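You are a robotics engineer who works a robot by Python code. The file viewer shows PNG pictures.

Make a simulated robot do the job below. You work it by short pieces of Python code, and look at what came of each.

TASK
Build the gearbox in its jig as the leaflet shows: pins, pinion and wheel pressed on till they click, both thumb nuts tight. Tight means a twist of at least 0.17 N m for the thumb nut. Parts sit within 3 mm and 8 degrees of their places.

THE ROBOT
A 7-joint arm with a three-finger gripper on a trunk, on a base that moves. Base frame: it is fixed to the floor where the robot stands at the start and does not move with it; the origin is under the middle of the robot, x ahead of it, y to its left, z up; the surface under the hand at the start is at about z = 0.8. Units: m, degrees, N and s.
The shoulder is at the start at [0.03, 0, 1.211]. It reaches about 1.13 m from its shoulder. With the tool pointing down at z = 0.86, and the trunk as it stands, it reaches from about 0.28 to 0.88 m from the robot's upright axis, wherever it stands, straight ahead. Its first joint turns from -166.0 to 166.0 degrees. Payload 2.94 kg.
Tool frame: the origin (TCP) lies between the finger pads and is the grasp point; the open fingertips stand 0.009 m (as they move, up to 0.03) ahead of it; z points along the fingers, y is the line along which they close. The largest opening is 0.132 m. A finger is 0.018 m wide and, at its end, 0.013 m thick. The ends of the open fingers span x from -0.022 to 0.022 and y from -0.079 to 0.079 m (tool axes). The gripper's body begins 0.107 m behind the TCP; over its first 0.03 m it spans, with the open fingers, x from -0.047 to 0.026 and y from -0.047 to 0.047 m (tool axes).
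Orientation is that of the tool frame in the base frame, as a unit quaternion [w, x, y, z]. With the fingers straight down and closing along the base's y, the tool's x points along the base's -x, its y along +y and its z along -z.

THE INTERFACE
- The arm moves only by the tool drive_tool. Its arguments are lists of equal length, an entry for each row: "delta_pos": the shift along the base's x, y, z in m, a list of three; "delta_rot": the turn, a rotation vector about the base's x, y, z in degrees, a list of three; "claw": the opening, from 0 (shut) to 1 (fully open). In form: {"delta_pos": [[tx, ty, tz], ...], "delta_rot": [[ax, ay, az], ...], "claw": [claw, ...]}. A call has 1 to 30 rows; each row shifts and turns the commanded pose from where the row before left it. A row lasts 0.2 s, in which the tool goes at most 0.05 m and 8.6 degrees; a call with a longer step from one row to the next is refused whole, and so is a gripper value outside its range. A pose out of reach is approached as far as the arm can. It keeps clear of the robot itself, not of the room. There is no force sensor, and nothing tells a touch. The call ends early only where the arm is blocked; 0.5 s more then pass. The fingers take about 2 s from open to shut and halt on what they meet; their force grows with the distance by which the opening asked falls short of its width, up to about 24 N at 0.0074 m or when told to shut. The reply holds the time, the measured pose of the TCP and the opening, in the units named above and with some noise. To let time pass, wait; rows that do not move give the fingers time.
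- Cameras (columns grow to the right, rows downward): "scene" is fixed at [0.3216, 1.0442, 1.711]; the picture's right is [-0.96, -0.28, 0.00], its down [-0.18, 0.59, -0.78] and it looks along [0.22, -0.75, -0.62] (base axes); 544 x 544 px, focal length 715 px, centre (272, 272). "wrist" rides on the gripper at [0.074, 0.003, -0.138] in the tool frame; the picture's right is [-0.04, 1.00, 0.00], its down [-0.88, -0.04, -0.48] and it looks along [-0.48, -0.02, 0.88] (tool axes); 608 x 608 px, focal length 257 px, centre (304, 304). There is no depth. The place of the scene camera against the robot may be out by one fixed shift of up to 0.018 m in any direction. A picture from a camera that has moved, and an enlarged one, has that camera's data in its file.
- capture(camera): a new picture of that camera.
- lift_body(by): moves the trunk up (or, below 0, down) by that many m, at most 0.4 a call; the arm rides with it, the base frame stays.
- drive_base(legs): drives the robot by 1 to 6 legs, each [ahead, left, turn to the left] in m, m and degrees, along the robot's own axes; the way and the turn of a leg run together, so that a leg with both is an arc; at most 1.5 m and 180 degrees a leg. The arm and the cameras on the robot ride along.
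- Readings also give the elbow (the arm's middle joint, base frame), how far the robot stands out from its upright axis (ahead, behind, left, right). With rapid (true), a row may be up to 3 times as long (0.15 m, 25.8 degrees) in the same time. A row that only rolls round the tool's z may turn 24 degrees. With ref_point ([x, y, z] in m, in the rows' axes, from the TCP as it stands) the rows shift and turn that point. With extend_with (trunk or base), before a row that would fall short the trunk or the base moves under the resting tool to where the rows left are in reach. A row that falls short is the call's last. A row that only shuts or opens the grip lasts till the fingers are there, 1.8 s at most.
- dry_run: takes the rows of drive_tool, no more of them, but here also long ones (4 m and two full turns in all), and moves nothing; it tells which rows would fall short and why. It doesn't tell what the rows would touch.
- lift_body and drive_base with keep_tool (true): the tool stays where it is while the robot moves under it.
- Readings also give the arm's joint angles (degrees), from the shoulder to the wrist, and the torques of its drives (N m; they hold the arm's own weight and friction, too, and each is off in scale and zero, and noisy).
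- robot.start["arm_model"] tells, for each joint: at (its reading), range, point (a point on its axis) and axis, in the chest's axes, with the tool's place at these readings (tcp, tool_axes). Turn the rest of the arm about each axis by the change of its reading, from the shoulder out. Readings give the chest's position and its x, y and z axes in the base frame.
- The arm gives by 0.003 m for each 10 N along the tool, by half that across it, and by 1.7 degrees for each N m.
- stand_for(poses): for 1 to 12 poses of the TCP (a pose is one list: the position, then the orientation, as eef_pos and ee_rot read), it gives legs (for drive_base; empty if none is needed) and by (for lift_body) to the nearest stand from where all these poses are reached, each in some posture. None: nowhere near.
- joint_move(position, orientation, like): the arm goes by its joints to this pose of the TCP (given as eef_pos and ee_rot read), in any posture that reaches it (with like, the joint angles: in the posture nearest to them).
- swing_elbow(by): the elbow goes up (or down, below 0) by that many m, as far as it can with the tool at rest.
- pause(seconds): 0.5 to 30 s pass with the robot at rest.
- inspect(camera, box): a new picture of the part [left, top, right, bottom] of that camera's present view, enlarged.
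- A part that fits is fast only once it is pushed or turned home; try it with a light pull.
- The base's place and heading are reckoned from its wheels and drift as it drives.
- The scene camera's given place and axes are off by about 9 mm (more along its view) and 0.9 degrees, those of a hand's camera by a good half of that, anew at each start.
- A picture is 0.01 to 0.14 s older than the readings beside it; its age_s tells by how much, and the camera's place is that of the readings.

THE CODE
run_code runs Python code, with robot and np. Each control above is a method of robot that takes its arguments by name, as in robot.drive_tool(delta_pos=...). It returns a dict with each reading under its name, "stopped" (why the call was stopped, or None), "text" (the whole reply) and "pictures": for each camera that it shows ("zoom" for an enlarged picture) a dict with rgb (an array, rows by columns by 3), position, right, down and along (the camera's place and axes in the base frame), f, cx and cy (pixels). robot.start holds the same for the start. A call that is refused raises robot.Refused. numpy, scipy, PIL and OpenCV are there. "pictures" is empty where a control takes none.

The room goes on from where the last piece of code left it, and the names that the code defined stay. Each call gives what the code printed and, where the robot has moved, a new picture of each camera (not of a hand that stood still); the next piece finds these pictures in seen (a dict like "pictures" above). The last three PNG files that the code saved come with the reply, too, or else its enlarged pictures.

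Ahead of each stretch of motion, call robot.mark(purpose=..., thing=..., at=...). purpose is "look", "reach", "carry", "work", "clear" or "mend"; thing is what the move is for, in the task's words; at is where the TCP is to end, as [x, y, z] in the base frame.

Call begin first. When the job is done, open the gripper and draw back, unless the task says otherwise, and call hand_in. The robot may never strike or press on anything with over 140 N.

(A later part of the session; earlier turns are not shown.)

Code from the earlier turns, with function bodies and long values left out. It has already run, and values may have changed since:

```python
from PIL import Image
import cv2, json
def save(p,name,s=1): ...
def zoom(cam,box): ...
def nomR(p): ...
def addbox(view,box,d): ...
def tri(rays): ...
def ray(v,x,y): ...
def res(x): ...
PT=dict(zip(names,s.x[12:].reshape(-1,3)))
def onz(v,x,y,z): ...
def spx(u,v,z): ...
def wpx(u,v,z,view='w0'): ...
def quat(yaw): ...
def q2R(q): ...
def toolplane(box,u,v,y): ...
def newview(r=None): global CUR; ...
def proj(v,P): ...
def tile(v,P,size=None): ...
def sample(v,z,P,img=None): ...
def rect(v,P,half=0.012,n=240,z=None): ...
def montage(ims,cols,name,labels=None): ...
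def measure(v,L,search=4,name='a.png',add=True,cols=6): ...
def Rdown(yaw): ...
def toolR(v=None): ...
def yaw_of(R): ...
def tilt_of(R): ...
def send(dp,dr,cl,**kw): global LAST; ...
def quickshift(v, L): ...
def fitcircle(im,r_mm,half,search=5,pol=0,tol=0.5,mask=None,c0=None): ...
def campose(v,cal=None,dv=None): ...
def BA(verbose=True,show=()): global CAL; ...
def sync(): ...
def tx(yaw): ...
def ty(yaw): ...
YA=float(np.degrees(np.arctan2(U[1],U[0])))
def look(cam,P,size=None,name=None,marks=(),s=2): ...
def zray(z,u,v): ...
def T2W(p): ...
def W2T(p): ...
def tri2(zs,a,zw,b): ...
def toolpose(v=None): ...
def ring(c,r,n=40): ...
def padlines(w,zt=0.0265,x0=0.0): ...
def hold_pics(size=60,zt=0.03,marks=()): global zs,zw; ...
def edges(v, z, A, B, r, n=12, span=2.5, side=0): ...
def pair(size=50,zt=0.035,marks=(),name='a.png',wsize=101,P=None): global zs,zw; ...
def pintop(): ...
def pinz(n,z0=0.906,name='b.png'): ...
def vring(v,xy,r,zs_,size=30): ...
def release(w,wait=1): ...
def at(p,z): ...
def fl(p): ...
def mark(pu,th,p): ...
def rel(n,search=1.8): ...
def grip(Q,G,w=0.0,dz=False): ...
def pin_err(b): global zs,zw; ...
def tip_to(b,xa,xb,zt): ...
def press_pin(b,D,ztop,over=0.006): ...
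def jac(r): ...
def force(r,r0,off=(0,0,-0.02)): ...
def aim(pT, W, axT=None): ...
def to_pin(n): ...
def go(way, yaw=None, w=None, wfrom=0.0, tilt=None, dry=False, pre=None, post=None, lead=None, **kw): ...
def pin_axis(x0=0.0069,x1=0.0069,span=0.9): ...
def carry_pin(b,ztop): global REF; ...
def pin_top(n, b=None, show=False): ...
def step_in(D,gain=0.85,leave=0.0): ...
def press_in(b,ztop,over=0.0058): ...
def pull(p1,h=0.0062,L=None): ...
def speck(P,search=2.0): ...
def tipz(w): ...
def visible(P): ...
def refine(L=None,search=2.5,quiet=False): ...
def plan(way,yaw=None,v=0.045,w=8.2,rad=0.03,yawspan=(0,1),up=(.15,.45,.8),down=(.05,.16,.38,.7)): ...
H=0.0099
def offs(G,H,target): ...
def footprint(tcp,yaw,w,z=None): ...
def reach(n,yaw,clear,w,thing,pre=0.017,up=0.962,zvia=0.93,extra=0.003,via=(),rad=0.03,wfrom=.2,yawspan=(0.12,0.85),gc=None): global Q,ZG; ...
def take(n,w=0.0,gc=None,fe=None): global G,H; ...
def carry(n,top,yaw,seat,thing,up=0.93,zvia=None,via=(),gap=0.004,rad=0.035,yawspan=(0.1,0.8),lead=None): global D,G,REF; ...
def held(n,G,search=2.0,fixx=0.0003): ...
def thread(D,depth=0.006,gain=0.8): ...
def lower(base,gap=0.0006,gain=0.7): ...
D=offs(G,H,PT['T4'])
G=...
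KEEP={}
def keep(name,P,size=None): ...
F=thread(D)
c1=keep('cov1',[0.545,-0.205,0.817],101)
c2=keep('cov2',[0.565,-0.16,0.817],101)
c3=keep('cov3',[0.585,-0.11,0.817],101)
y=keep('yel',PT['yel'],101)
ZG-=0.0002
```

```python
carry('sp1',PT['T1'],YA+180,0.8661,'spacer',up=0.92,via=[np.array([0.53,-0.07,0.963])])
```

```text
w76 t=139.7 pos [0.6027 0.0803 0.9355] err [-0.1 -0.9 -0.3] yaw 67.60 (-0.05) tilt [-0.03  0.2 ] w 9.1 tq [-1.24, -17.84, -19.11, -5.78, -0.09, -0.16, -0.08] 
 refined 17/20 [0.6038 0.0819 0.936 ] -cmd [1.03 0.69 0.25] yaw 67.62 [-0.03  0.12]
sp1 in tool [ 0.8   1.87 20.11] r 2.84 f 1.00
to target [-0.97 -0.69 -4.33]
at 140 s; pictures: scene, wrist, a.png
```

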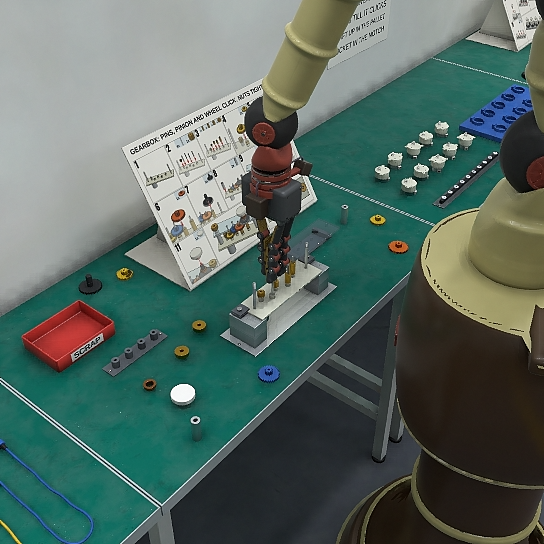

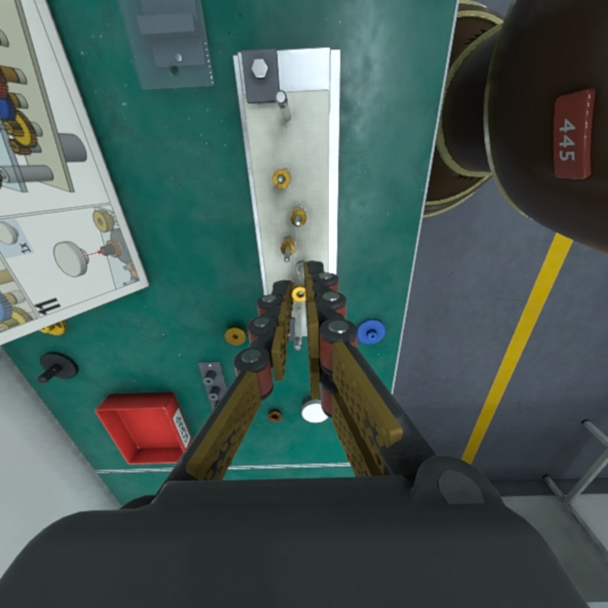

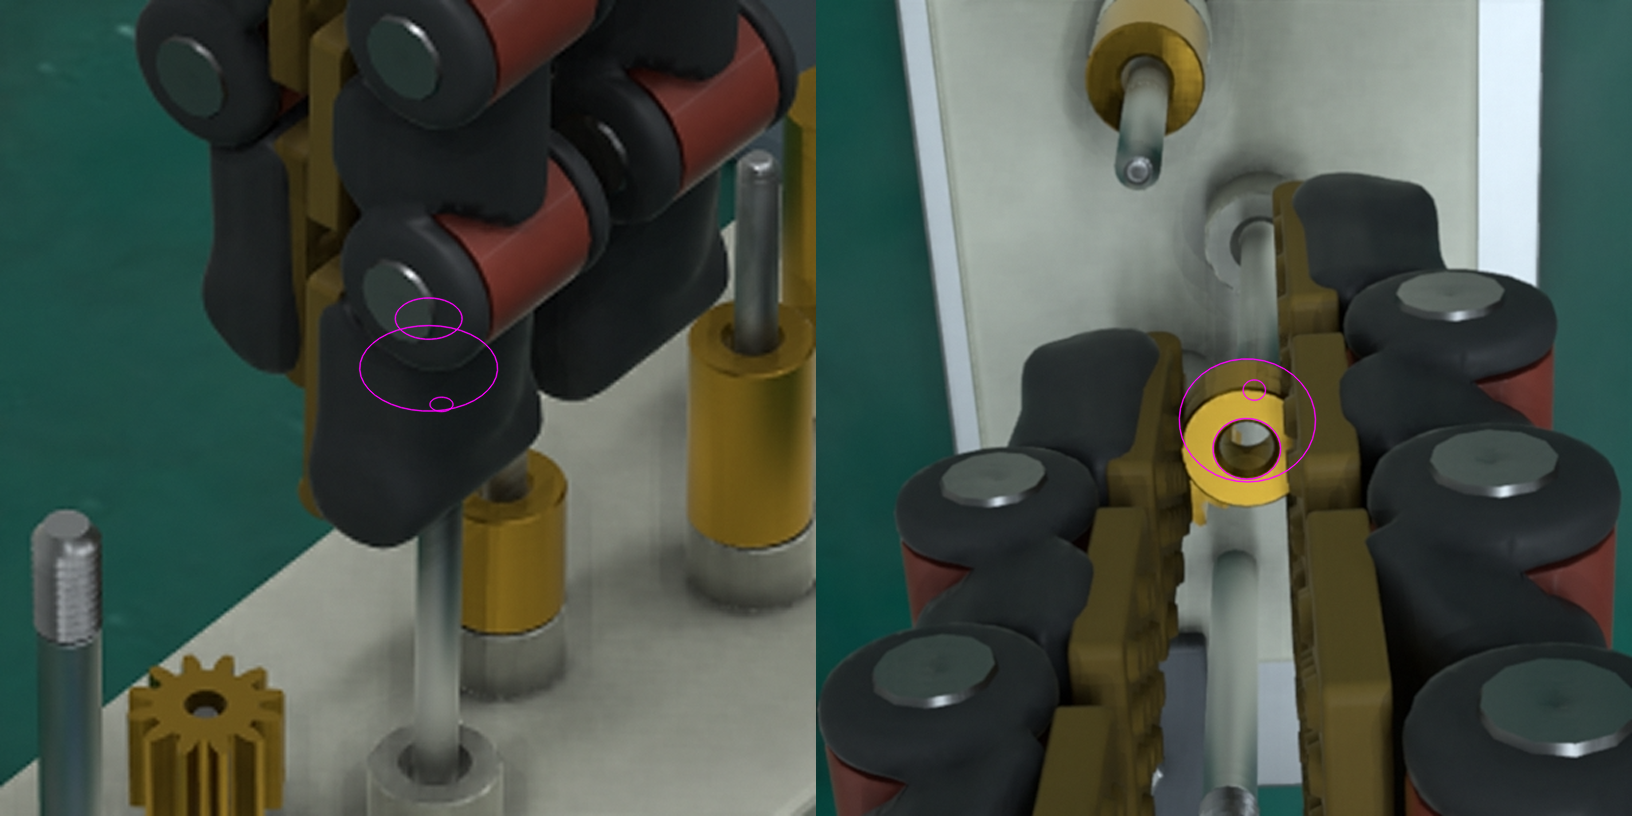

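```python
keep('SB',PT['SB'],101);keep('T3',PT['T3'],101)
F=thread(D)
if abs(F[2])<2.5 and np.hypot(F[0],F[1])<2.5: lower(PT['B1'],gap=0.0003)
pair(50,zt=.03)
```

```text
w77 t=141.2 pos [0.6024 0.0799 0.9253] err [ 0.4 -0.7 -0.2] yaw 67.76 (+0.11) tilt [-0.07  0.17] w 9.1 tq [-1.61, -18.66, -19.01, -5.29, -0.09, -0.23, -0.15] 
 refined 16/20 [0.6033 0.0808 0.9252] -cmd [ 1.29  0.13 -0.25] yaw 67.62 [-0.05  0.13]
F [ 0.1 -0.5 -0.2]
w78 t=142.6 pos [0.6021 0.0804 0.8924] err [ 0.3 -1.4  0.2] yaw 67.63 (-0.02) tilt [0.01 0.12] w 9.1 tq [-1.57, -17.79, -18.15, -4.86, -0.02, -0.38, -0.09] 
 refined 16/20 [0.6028 0.082  0.8927] -cmd [0.99 0.21 0.52] yaw 67.64 [-0.02  0.12]
F [-0.2 -0.8  2.6]
to target [ 0.2   0.4  -1.08]
at 143 s; pictures: scene, wrist, a.png
```

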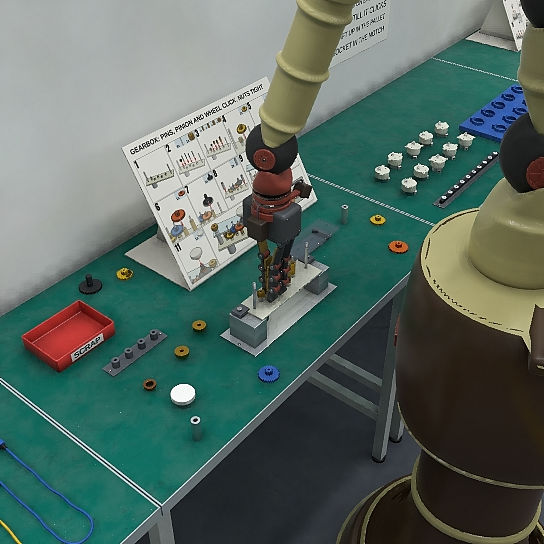

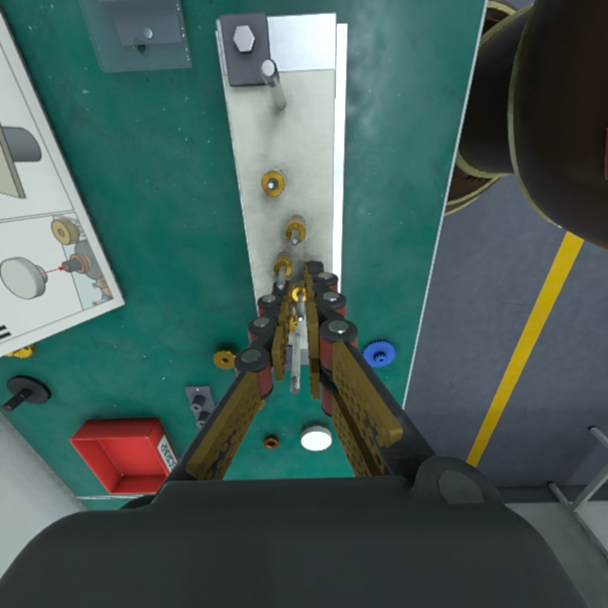

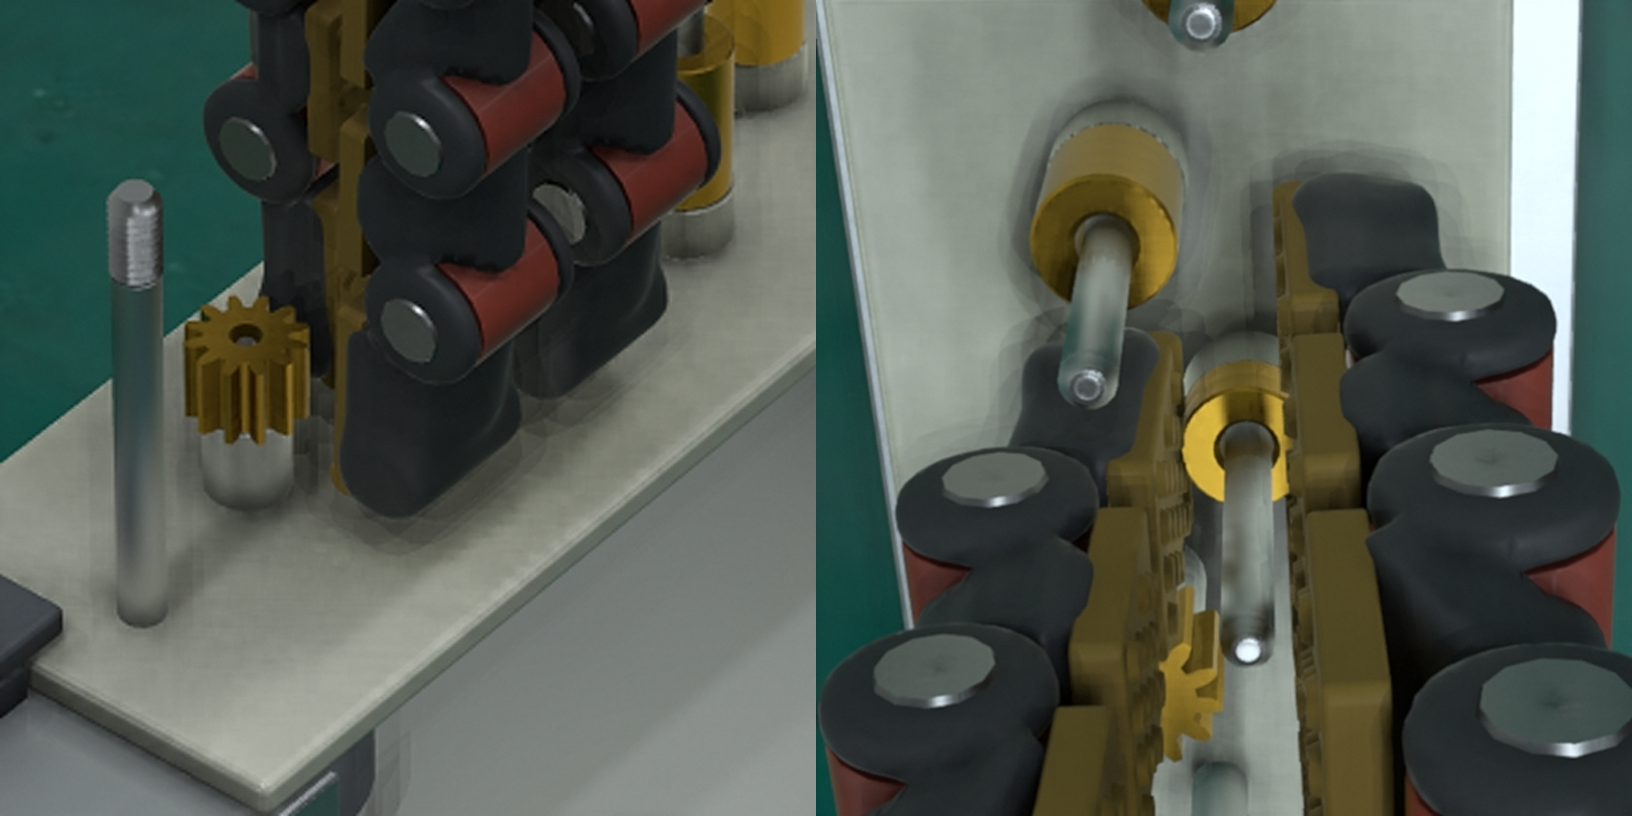

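```python
keep('SB',PT['SB'],101);keep('T3',PT['T3'],101)
reach('yel',YA+180,0.0062,0.024,'yellow gear',via=[np.array([0.535,-0.09,0.96])],zvia=0.895,extra=0.004)
```

```text
w79 t=147.9 pos [ 0.4709 -0.3038  0.8385] err [-0.4 -1.8  0.2] yaw 67.69 (+0.04) tilt [-0.06  0.  ] w 24.0 tq [-1.3, -24.7, -20.5, -4.79, 0.05, -0.29, -0.15] 
 refined 8/10 [ 0.4717 -0.303   0.8384] -cmd [ 0.41 -0.97  0.1 ] yaw 67.72 [-0.03  0.11]
yel in tool [-0.39  2.4  23.24]
at 148 s; pictures: scene, wrist, a.png
```

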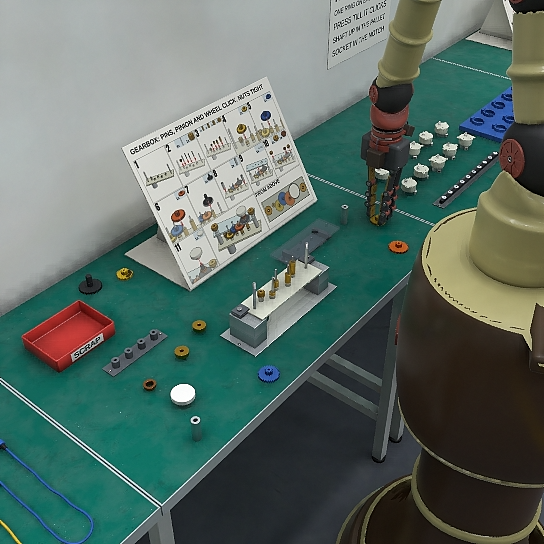

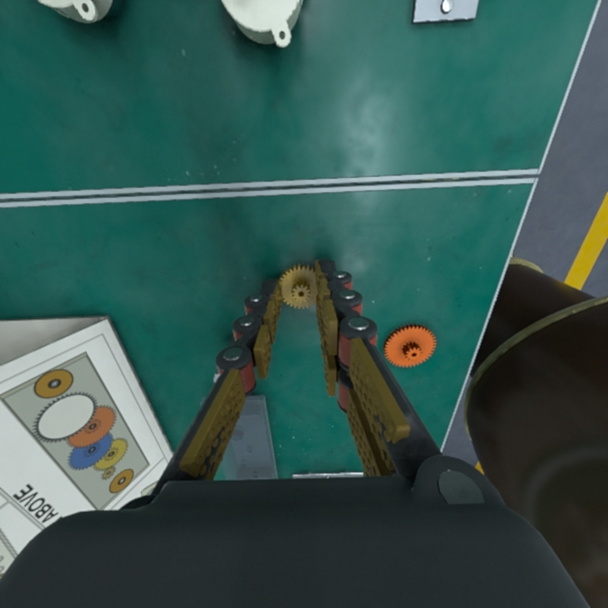

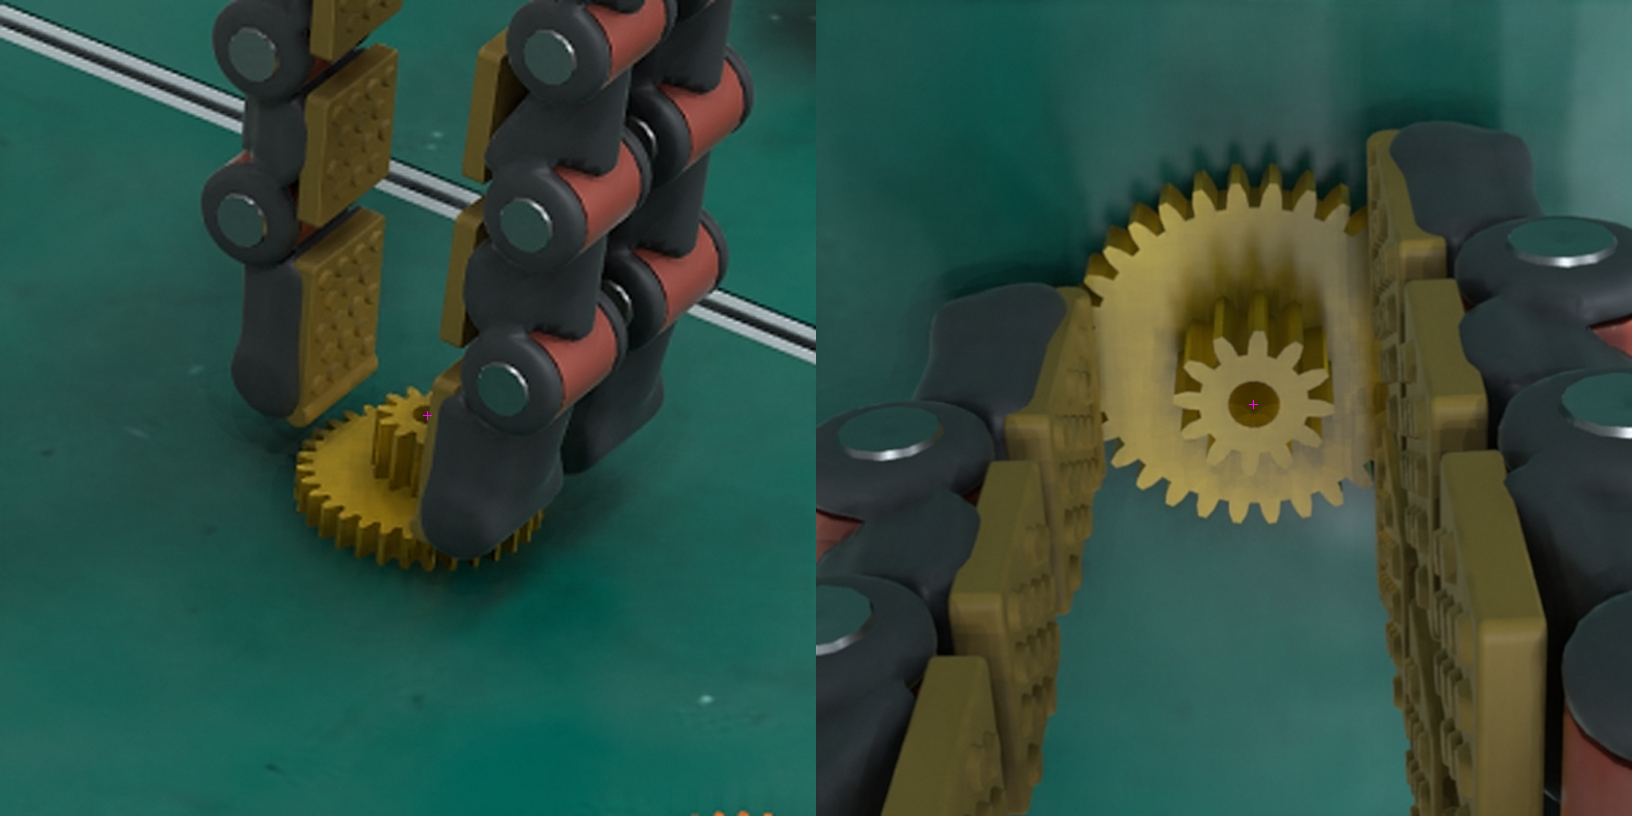

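```python
take('yel')
z=look('scene',at(PT['B2'],0.885),80,'b.png',[PT['T1'],PT['T2'],PT['T3'],PT['T4']],s=1.5)
```

```text
corr [-0.241   1.2715 -4.1056]
w80 t=149.4 pos [ 0.4716 -0.3016  0.8338] err [ 0.5 -0.9 -0.4] yaw 67.72 (+0.07) tilt [0.09 0.11] w 8.0 tq [-1.25, -24.71, -20.13, -4.73, -0.06, -0.21, -0.11] 
 refined 8/9 [ 0.4719 -0.3014  0.8344] -cmd [ 0.81 -0.63  0.15] yaw 67.68 [0.12 0.17]
yel in tool [ 0.8   1.89 18.49] r 2.24 f 1.00
at 149 s; pictures: scene, wrist, c.png, b.png
```

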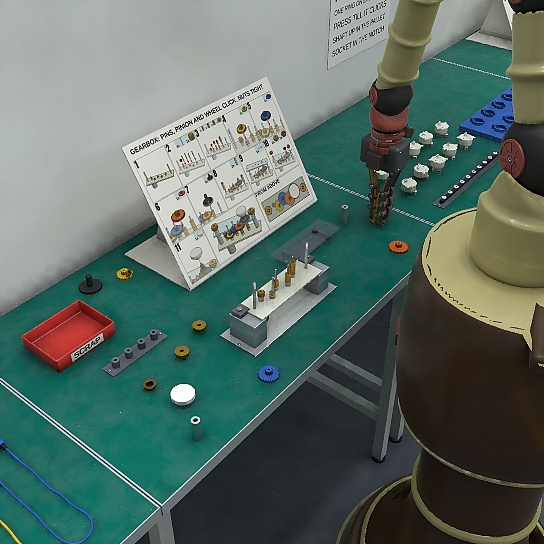

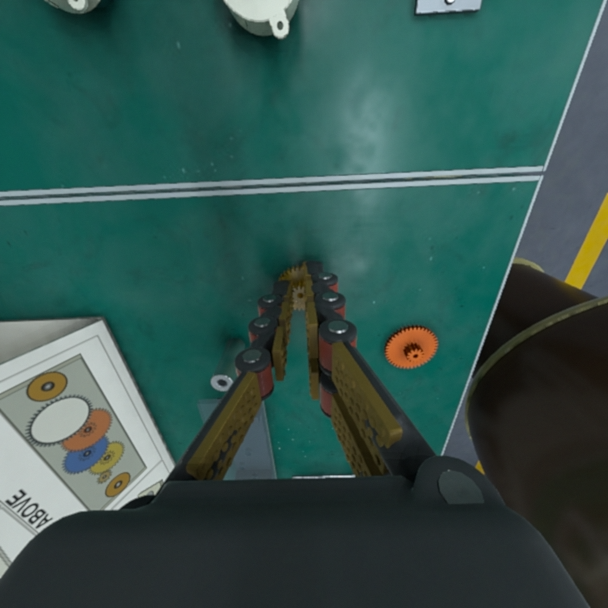

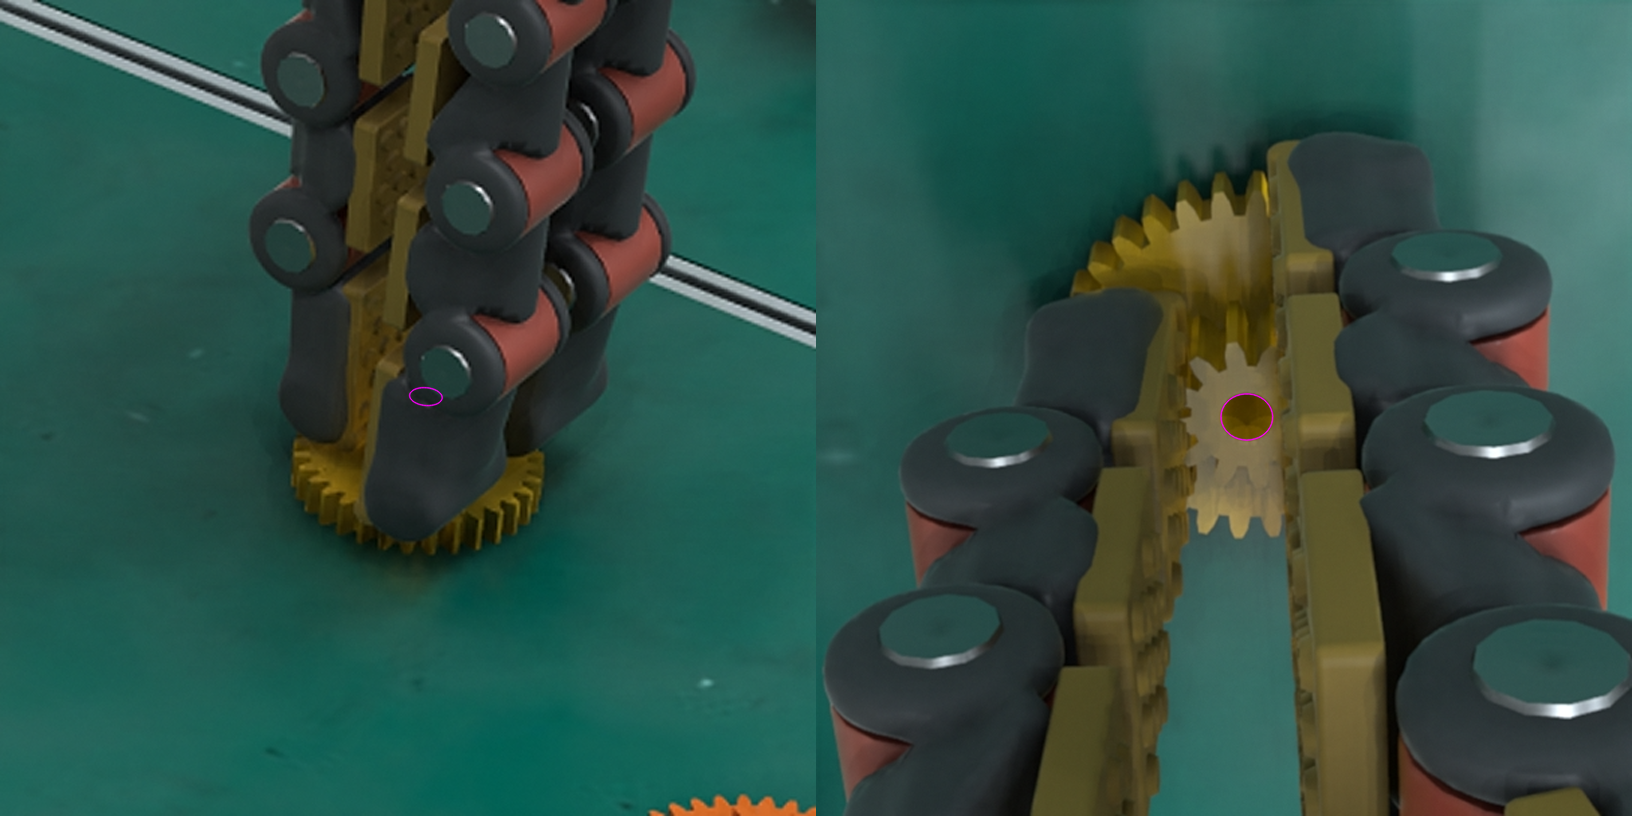

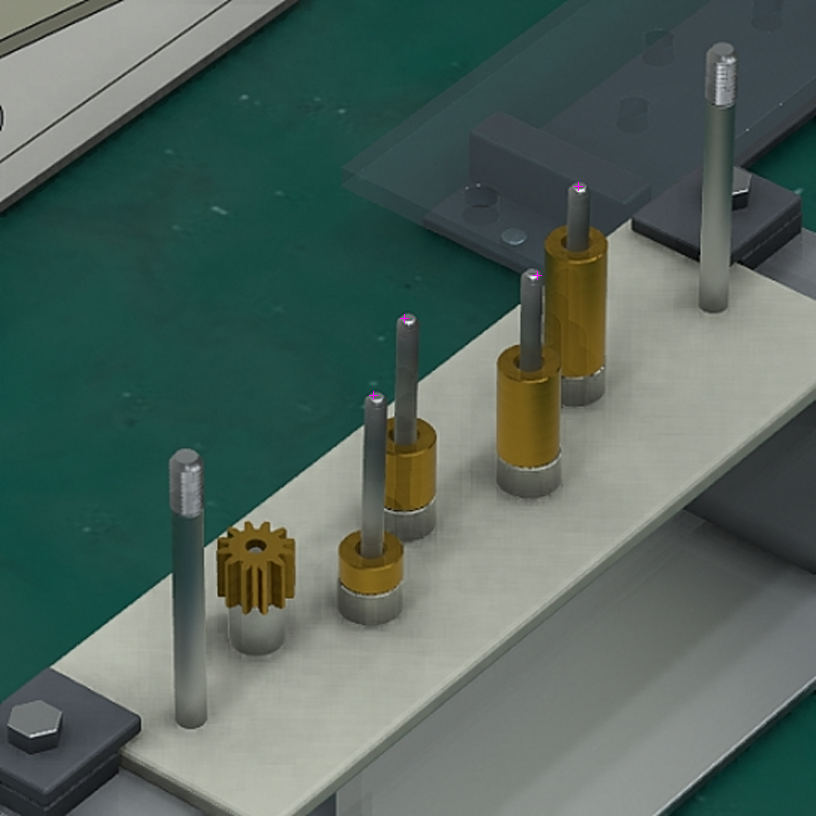

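```python
def phase(v,C,r,N,a0,a1,colfn,name=None):
    # angle (deg, base frame) of a tooth centre, from the sector a0..a1
    z=tile(v,np.array(C),101 if v!='S' else 60);per=360/N;k=max(1,int((a1-a0)//per));m=(a0+a1)/2;th=np.radians(np.linspace(m-k*per/2,m+k*per/2,k*24,endpoint=False))
    rr=np.linspace(r-.3,r+.6,5)[:,None,None]*1e-3
    P=np.array(C)+rr*np.stack([np.cos(th),np.sin(th),0*th],1)[None]
    I=colfn(sample(v,z,P).astype(float)).mean(0);c=((I-I.mean())*np.exp(1j*N*th)).mean()
    a=np.degrees(np.angle(c))/N
    h=(r+3)/1000;im=rect(v,np.array(C),h,400,z).copy()
    for j in range(N):
        t=np.radians(a+j*per);cv2.circle(im,(int(200-np.sin(t)*(r+1)/1000/h*200),int(200-np.cos(t)*(r+1)/1000/h*200)),2,(255,0,255),-1)
    print('phase %.1f strength %.2f'%(a,abs(c)/I.std()));return a,im
yl=lambda I:I[...,0]-I[...,2]
Cw=T2W(G+[0,0,0.0089]);aw,i1=phase(CUR,Cw,16,32,247.65-40,247.65+8,yl)
aw2,i3=phase(CUR,Cw,16,32,67.65-12,67.65+12,yl)
ap,i2=phase('S',at(PT['M'],0.8797),6,12,-140,-20,yl)
montage([i1,i3,i2],3,'a.png')
```

```text
phase 4.5 strength 0.19
phase -5.5 strength 0.62
phase -0.5 strength 0.50
at 149 s; pictures: a.png
```

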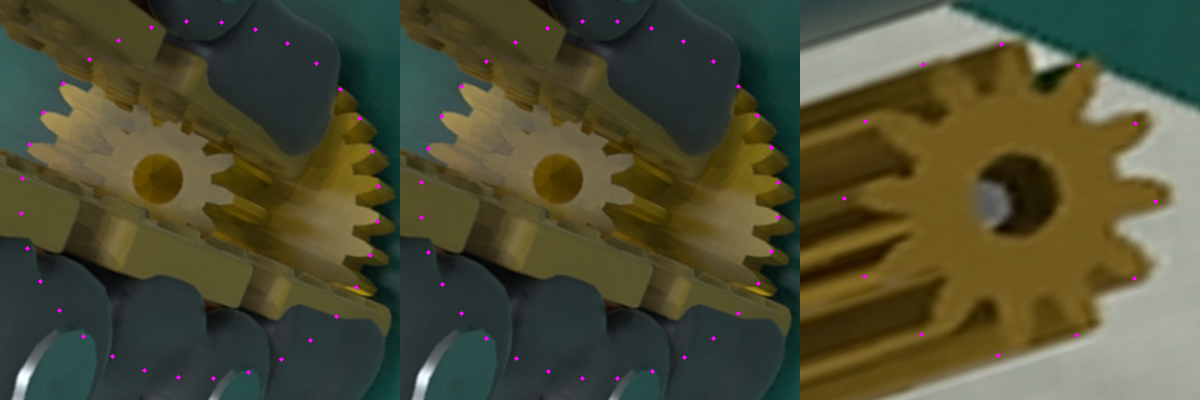

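```python
carry('yel',PT['T1'],YA+179.2,0.8716,'yellow gear',up=0.91,via=[np.array([0.525,-0.10,0.968])])
```

```text
w81 t=153.9 pos [0.6032 0.0793 0.9426] err [ 0.4 -1.8  0.1] yaw 67.02 (+0.17) tilt [0.01 0.06] w 8.0 tq [-1.38, -17.84, -19.14, -6.19, -0.13, -0.29, -0.11] 
 refined 16/20 [0.6039 0.0813 0.9422] -cmd [ 1.01  0.21 -0.23] yaw 67.15 [0.03 0.05]
yel in tool [ 0.8   1.93 18.49] r 2.23 f 1.00
to target [-0.97 -0.22 -3.77]
at 154 s; pictures: scene, wrist, a.png
```

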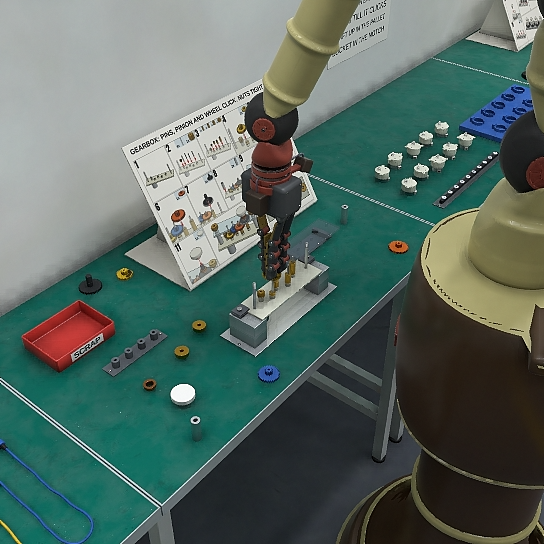

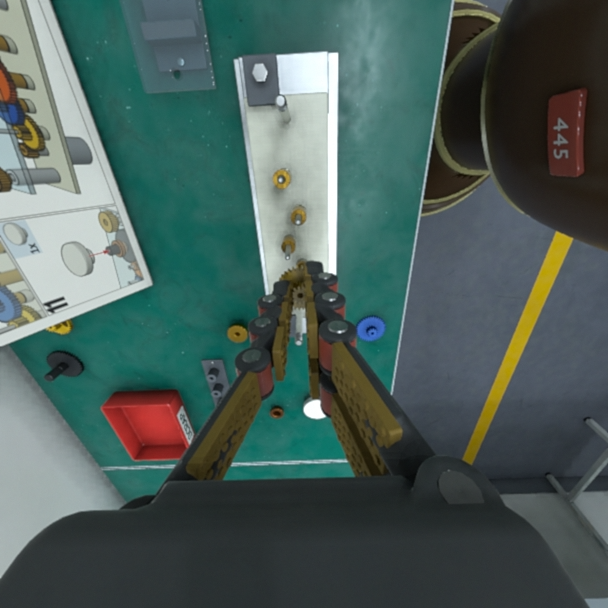

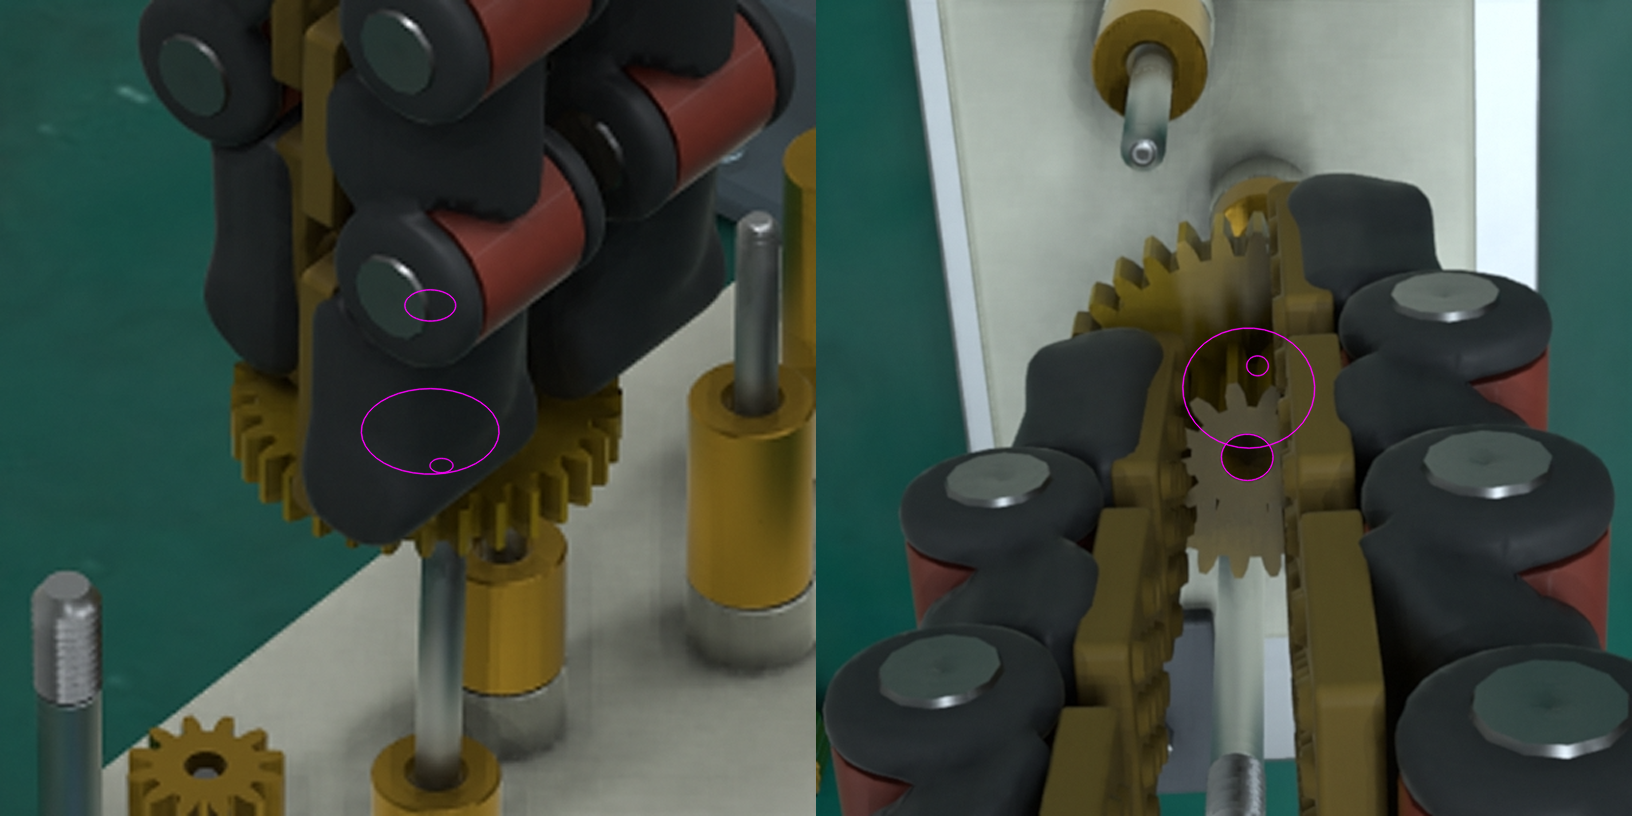

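```python
F=thread(D,gain=1.0);offs(G,H,PT['T1'])
if abs(F[2])<2.5 and np.hypot(F[0],F[1])<2.5: lower(at(PT['B1']*.8+PT['T1']*.2,0.8716),gap=0.0003)
pair(50,zt=.03)
```

```text
w82 t=156.0 pos [0.6008 0.08   0.933 ] err [-1.1 -0.9  0.3] yaw 67.14 (+0.29) tilt [ 0.09 -0.12] w 8.0 tq [-0.71, -17.55, -18.91, -5.8, -0.16, -0.08, -0.18] 
 refined 16/20 [0.6025 0.0814 0.9329] -cmd [0.61 0.49 0.15] yaw 67.15 [ 0.02 -0.  ]
F [ 0.7  1.  -0.2]
to target [ 0.39 -0.28  5.62]
w83 t=157.3 pos [0.6019 0.0802 0.9057] err [-0.3 -1.2  1.6] yaw 67.25 (+0.40) tilt [-0.15  0.11] w 8.0 tq [-1.11, -18.3, -18.97, -4.72, 0.15, -0.11, -0.3] 
 refined 16/20 [0.6033 0.0818 0.9051] -cmd [1.04 0.37 1.01] yaw 67.18 [-0.02  0.07]
F [ 1.2 -0.7 -0.5]
to target [-0.25  0.34 -1.16]
at 157 s; pictures: scene, wrist, a.png
```

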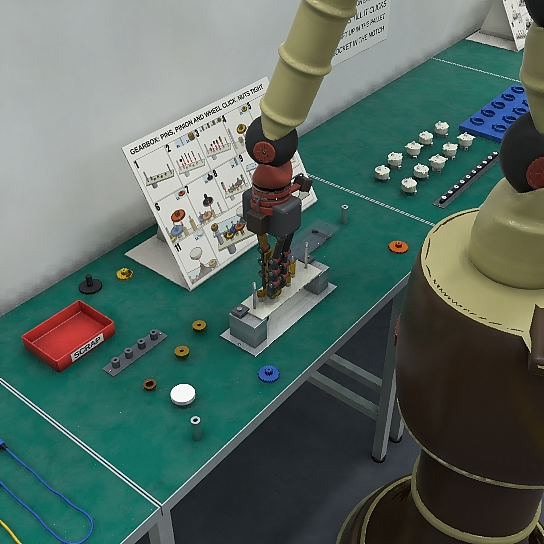

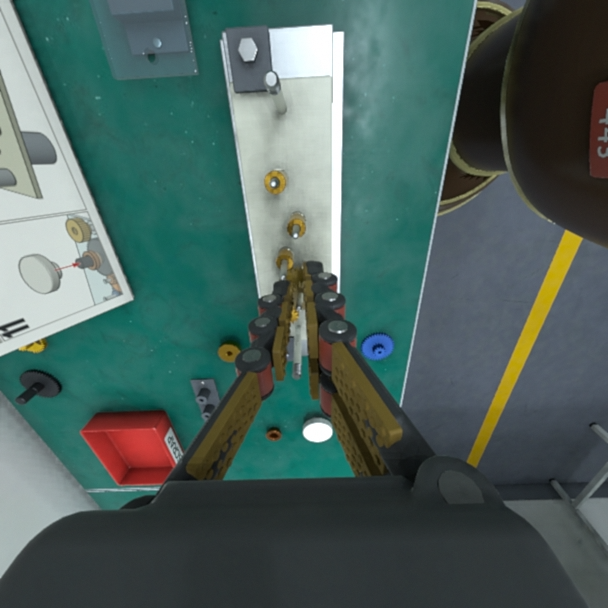

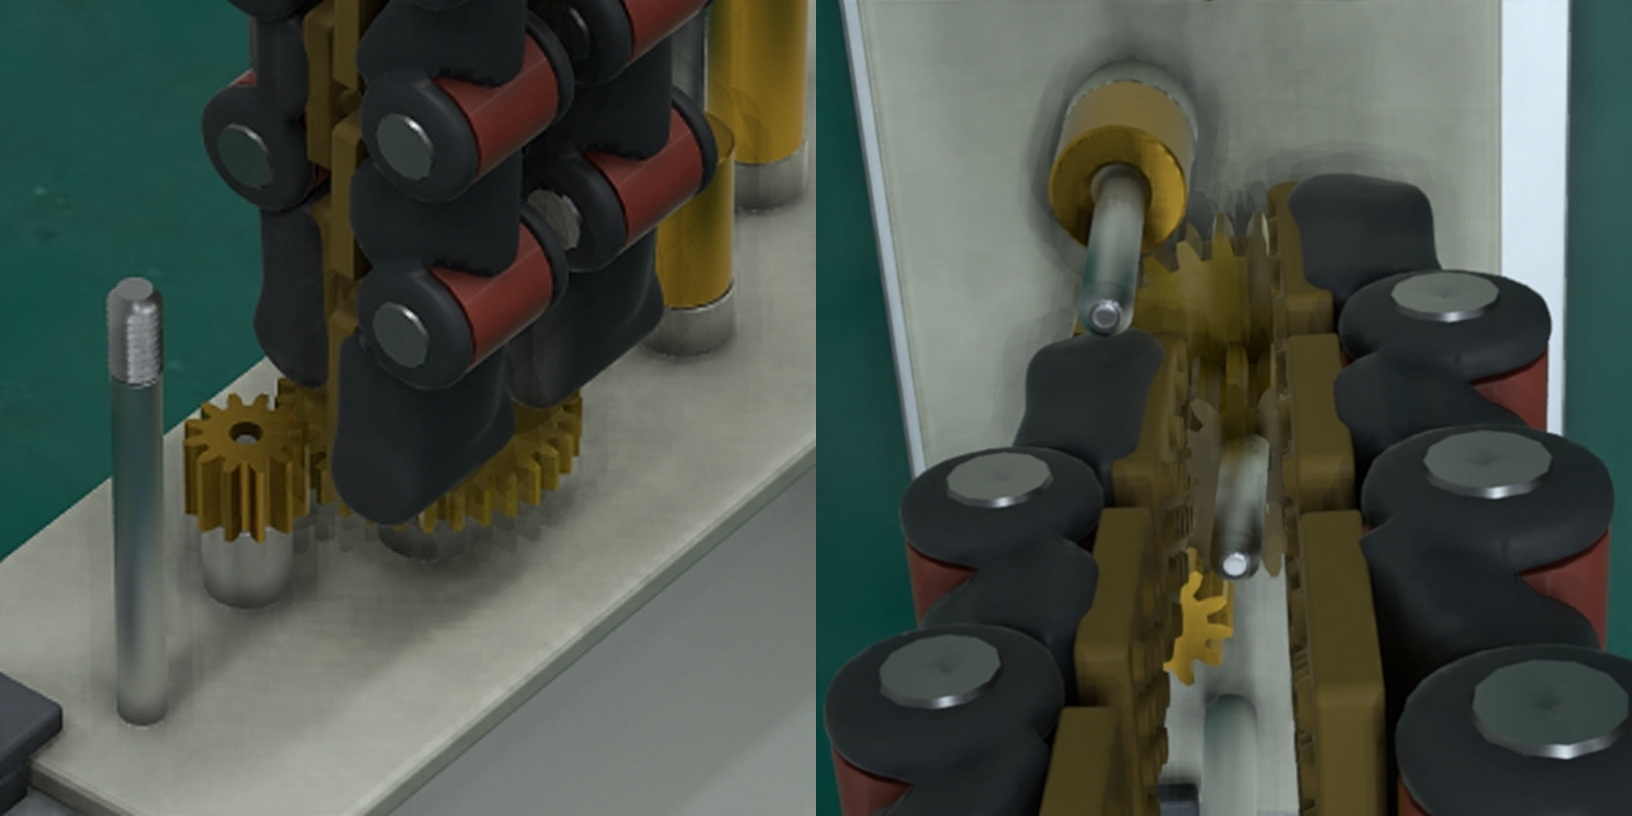

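```python
reach('blu',-22,0.0062,0.024,'blue gear',up=0.965,zvia=0.935,extra=0.004)
z=look('scene',at(PT['B2'],0.885),80,'b.png',[],s=1.5)
```

```text
w84 t=161.9 pos [0.5667 0.2138 0.8394] err [-0.7 -1.2  1.1] yaw -21.80 (+0.20) tilt [ 0.07 -0.03] w 23.4 tq [-1.33, -20.16, -18.53, -3.49, -0.05, -0.26, -0.15] 
 refined 17/19 [0.567  0.2146 0.8382] -cmd [-0.4  -0.49 -0.16] yaw -21.78 [ 0.12 -0.06]
blu in tool [ 0.49  2.27 22.95]
at 162 s; pictures: scene, wrist, a.png, b.png
```

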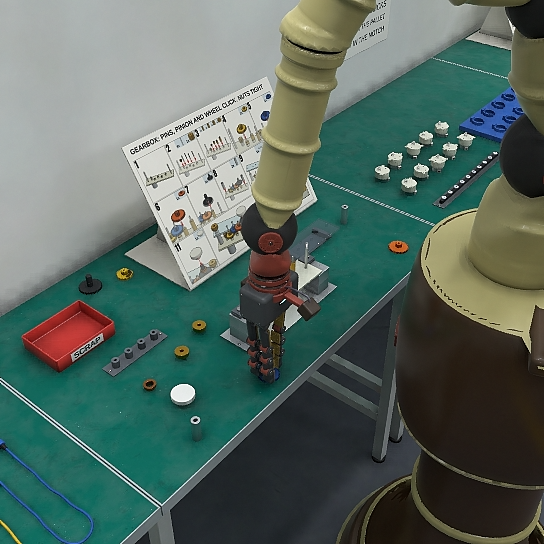

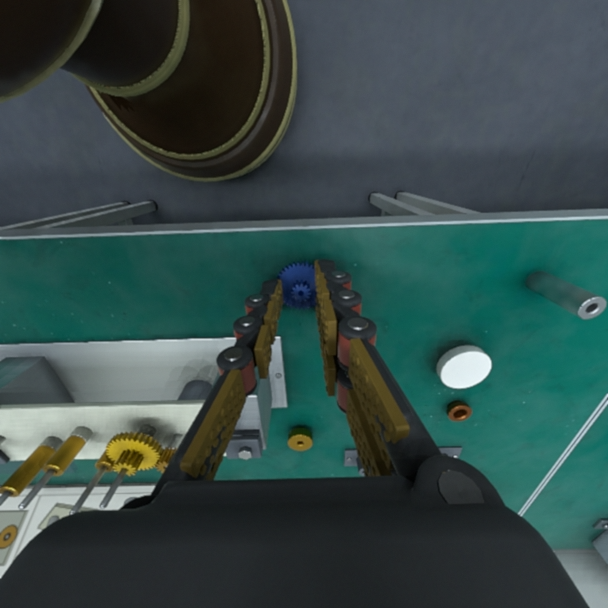

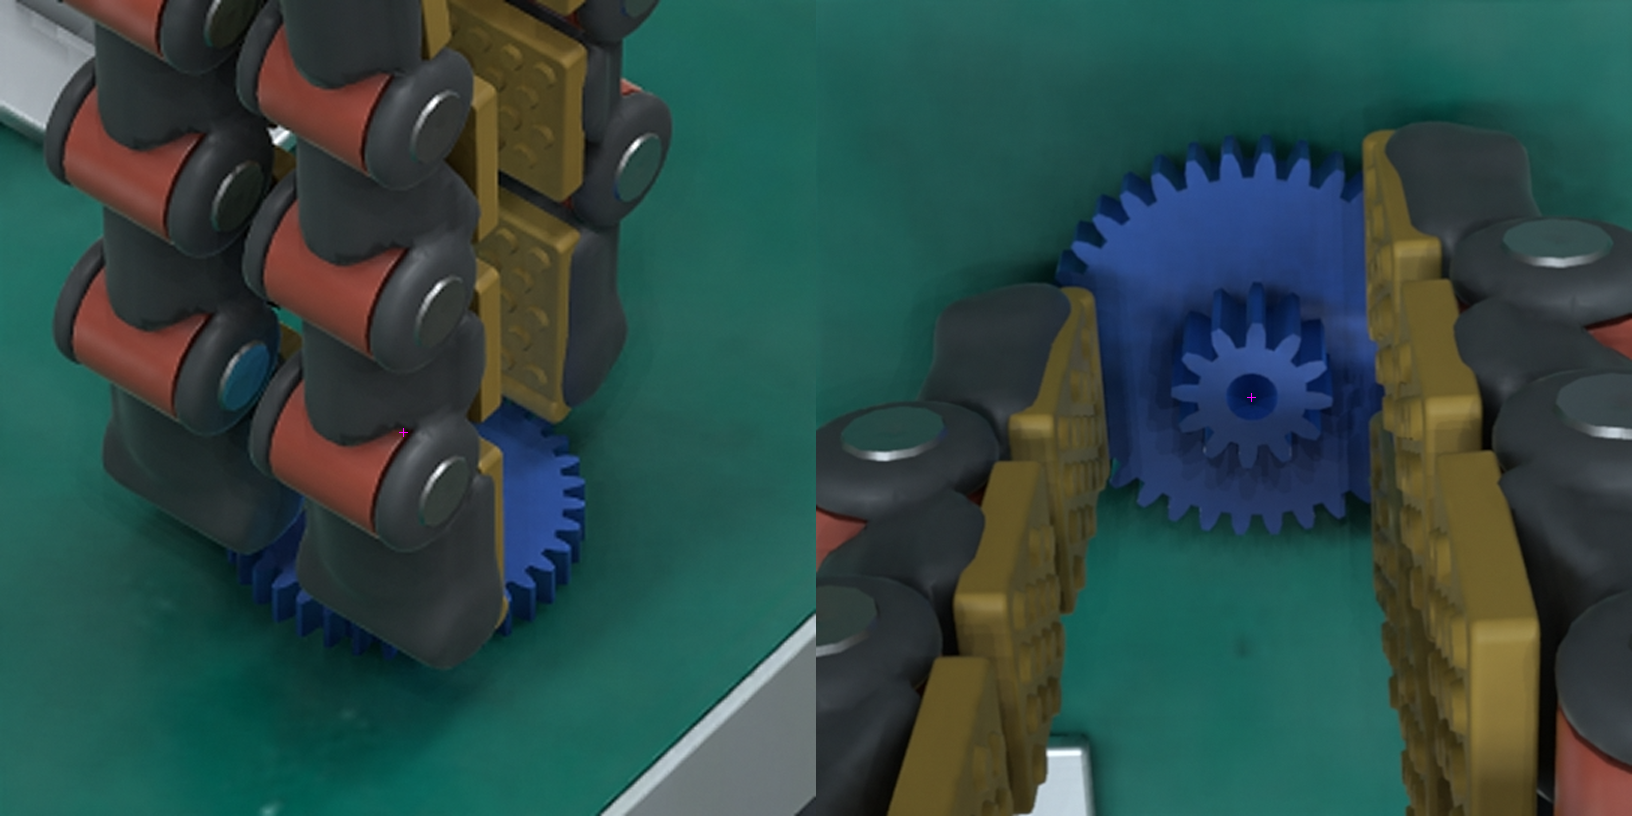

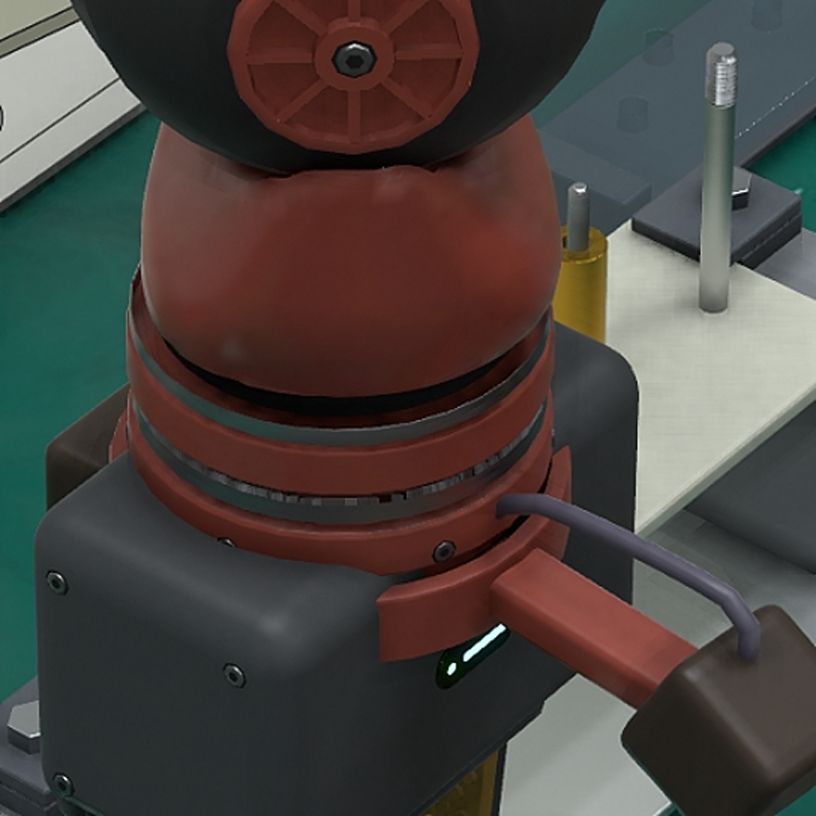

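```python
take('blu')
bl=lambda I:I[...,2]-I[...,1]
Cw=T2W(G+[0,0,0.0089]);aw,i1=phase(CUR,Cw,18,36,158-38,158+3,bl)
aw2,i3=phase(CUR,Cw,18,36,-22-11,-22+11,bl)
lum=lambda I:I.sum(-1)
ap,i2=phase(CUR,at(PT['B1']*.5+PT['T1']*.5,0.8855),6,12,-100,100,lum)
montage([i1,i3,i2],3,'a.png')
z=look('wrist',at(PT['B2'],0.885),130,'b.png',[PT['T1'],PT['T2'],PT['T3'],PT['T4'],ring(at(PT['B1'],0.8766),.017),ring(at(PT['B1'],0.8716),.017)],s=1.5)
```

```text
corr [ 0.4113  0.459  -3.8459]
w85 t=163.5 pos [0.5681 0.2148 0.8351] err [ 0.3 -0.7  0.6] yaw -21.83 (+0.17) tilt [0.09 0.06] w 8.1 tq [-0.99, -20.78, -18.44, -3.31, -0.05, -0.28, -0.12] 
 refined 10/11 [0.5683 0.215  0.835 ] -cmd [ 0.47 -0.55  0.52] yaw -21.78 [ 0.05 -0.01]
blu in tool [ 0.8   1.9  19.47] r 2.21 f 0.92
phase 0.6 strength 0.20
phase 0.7 strength 0.65
phase -1.9 strength 0.21
at 164 s; pictures: scene, wrist, c.png, a.png, b.png
```

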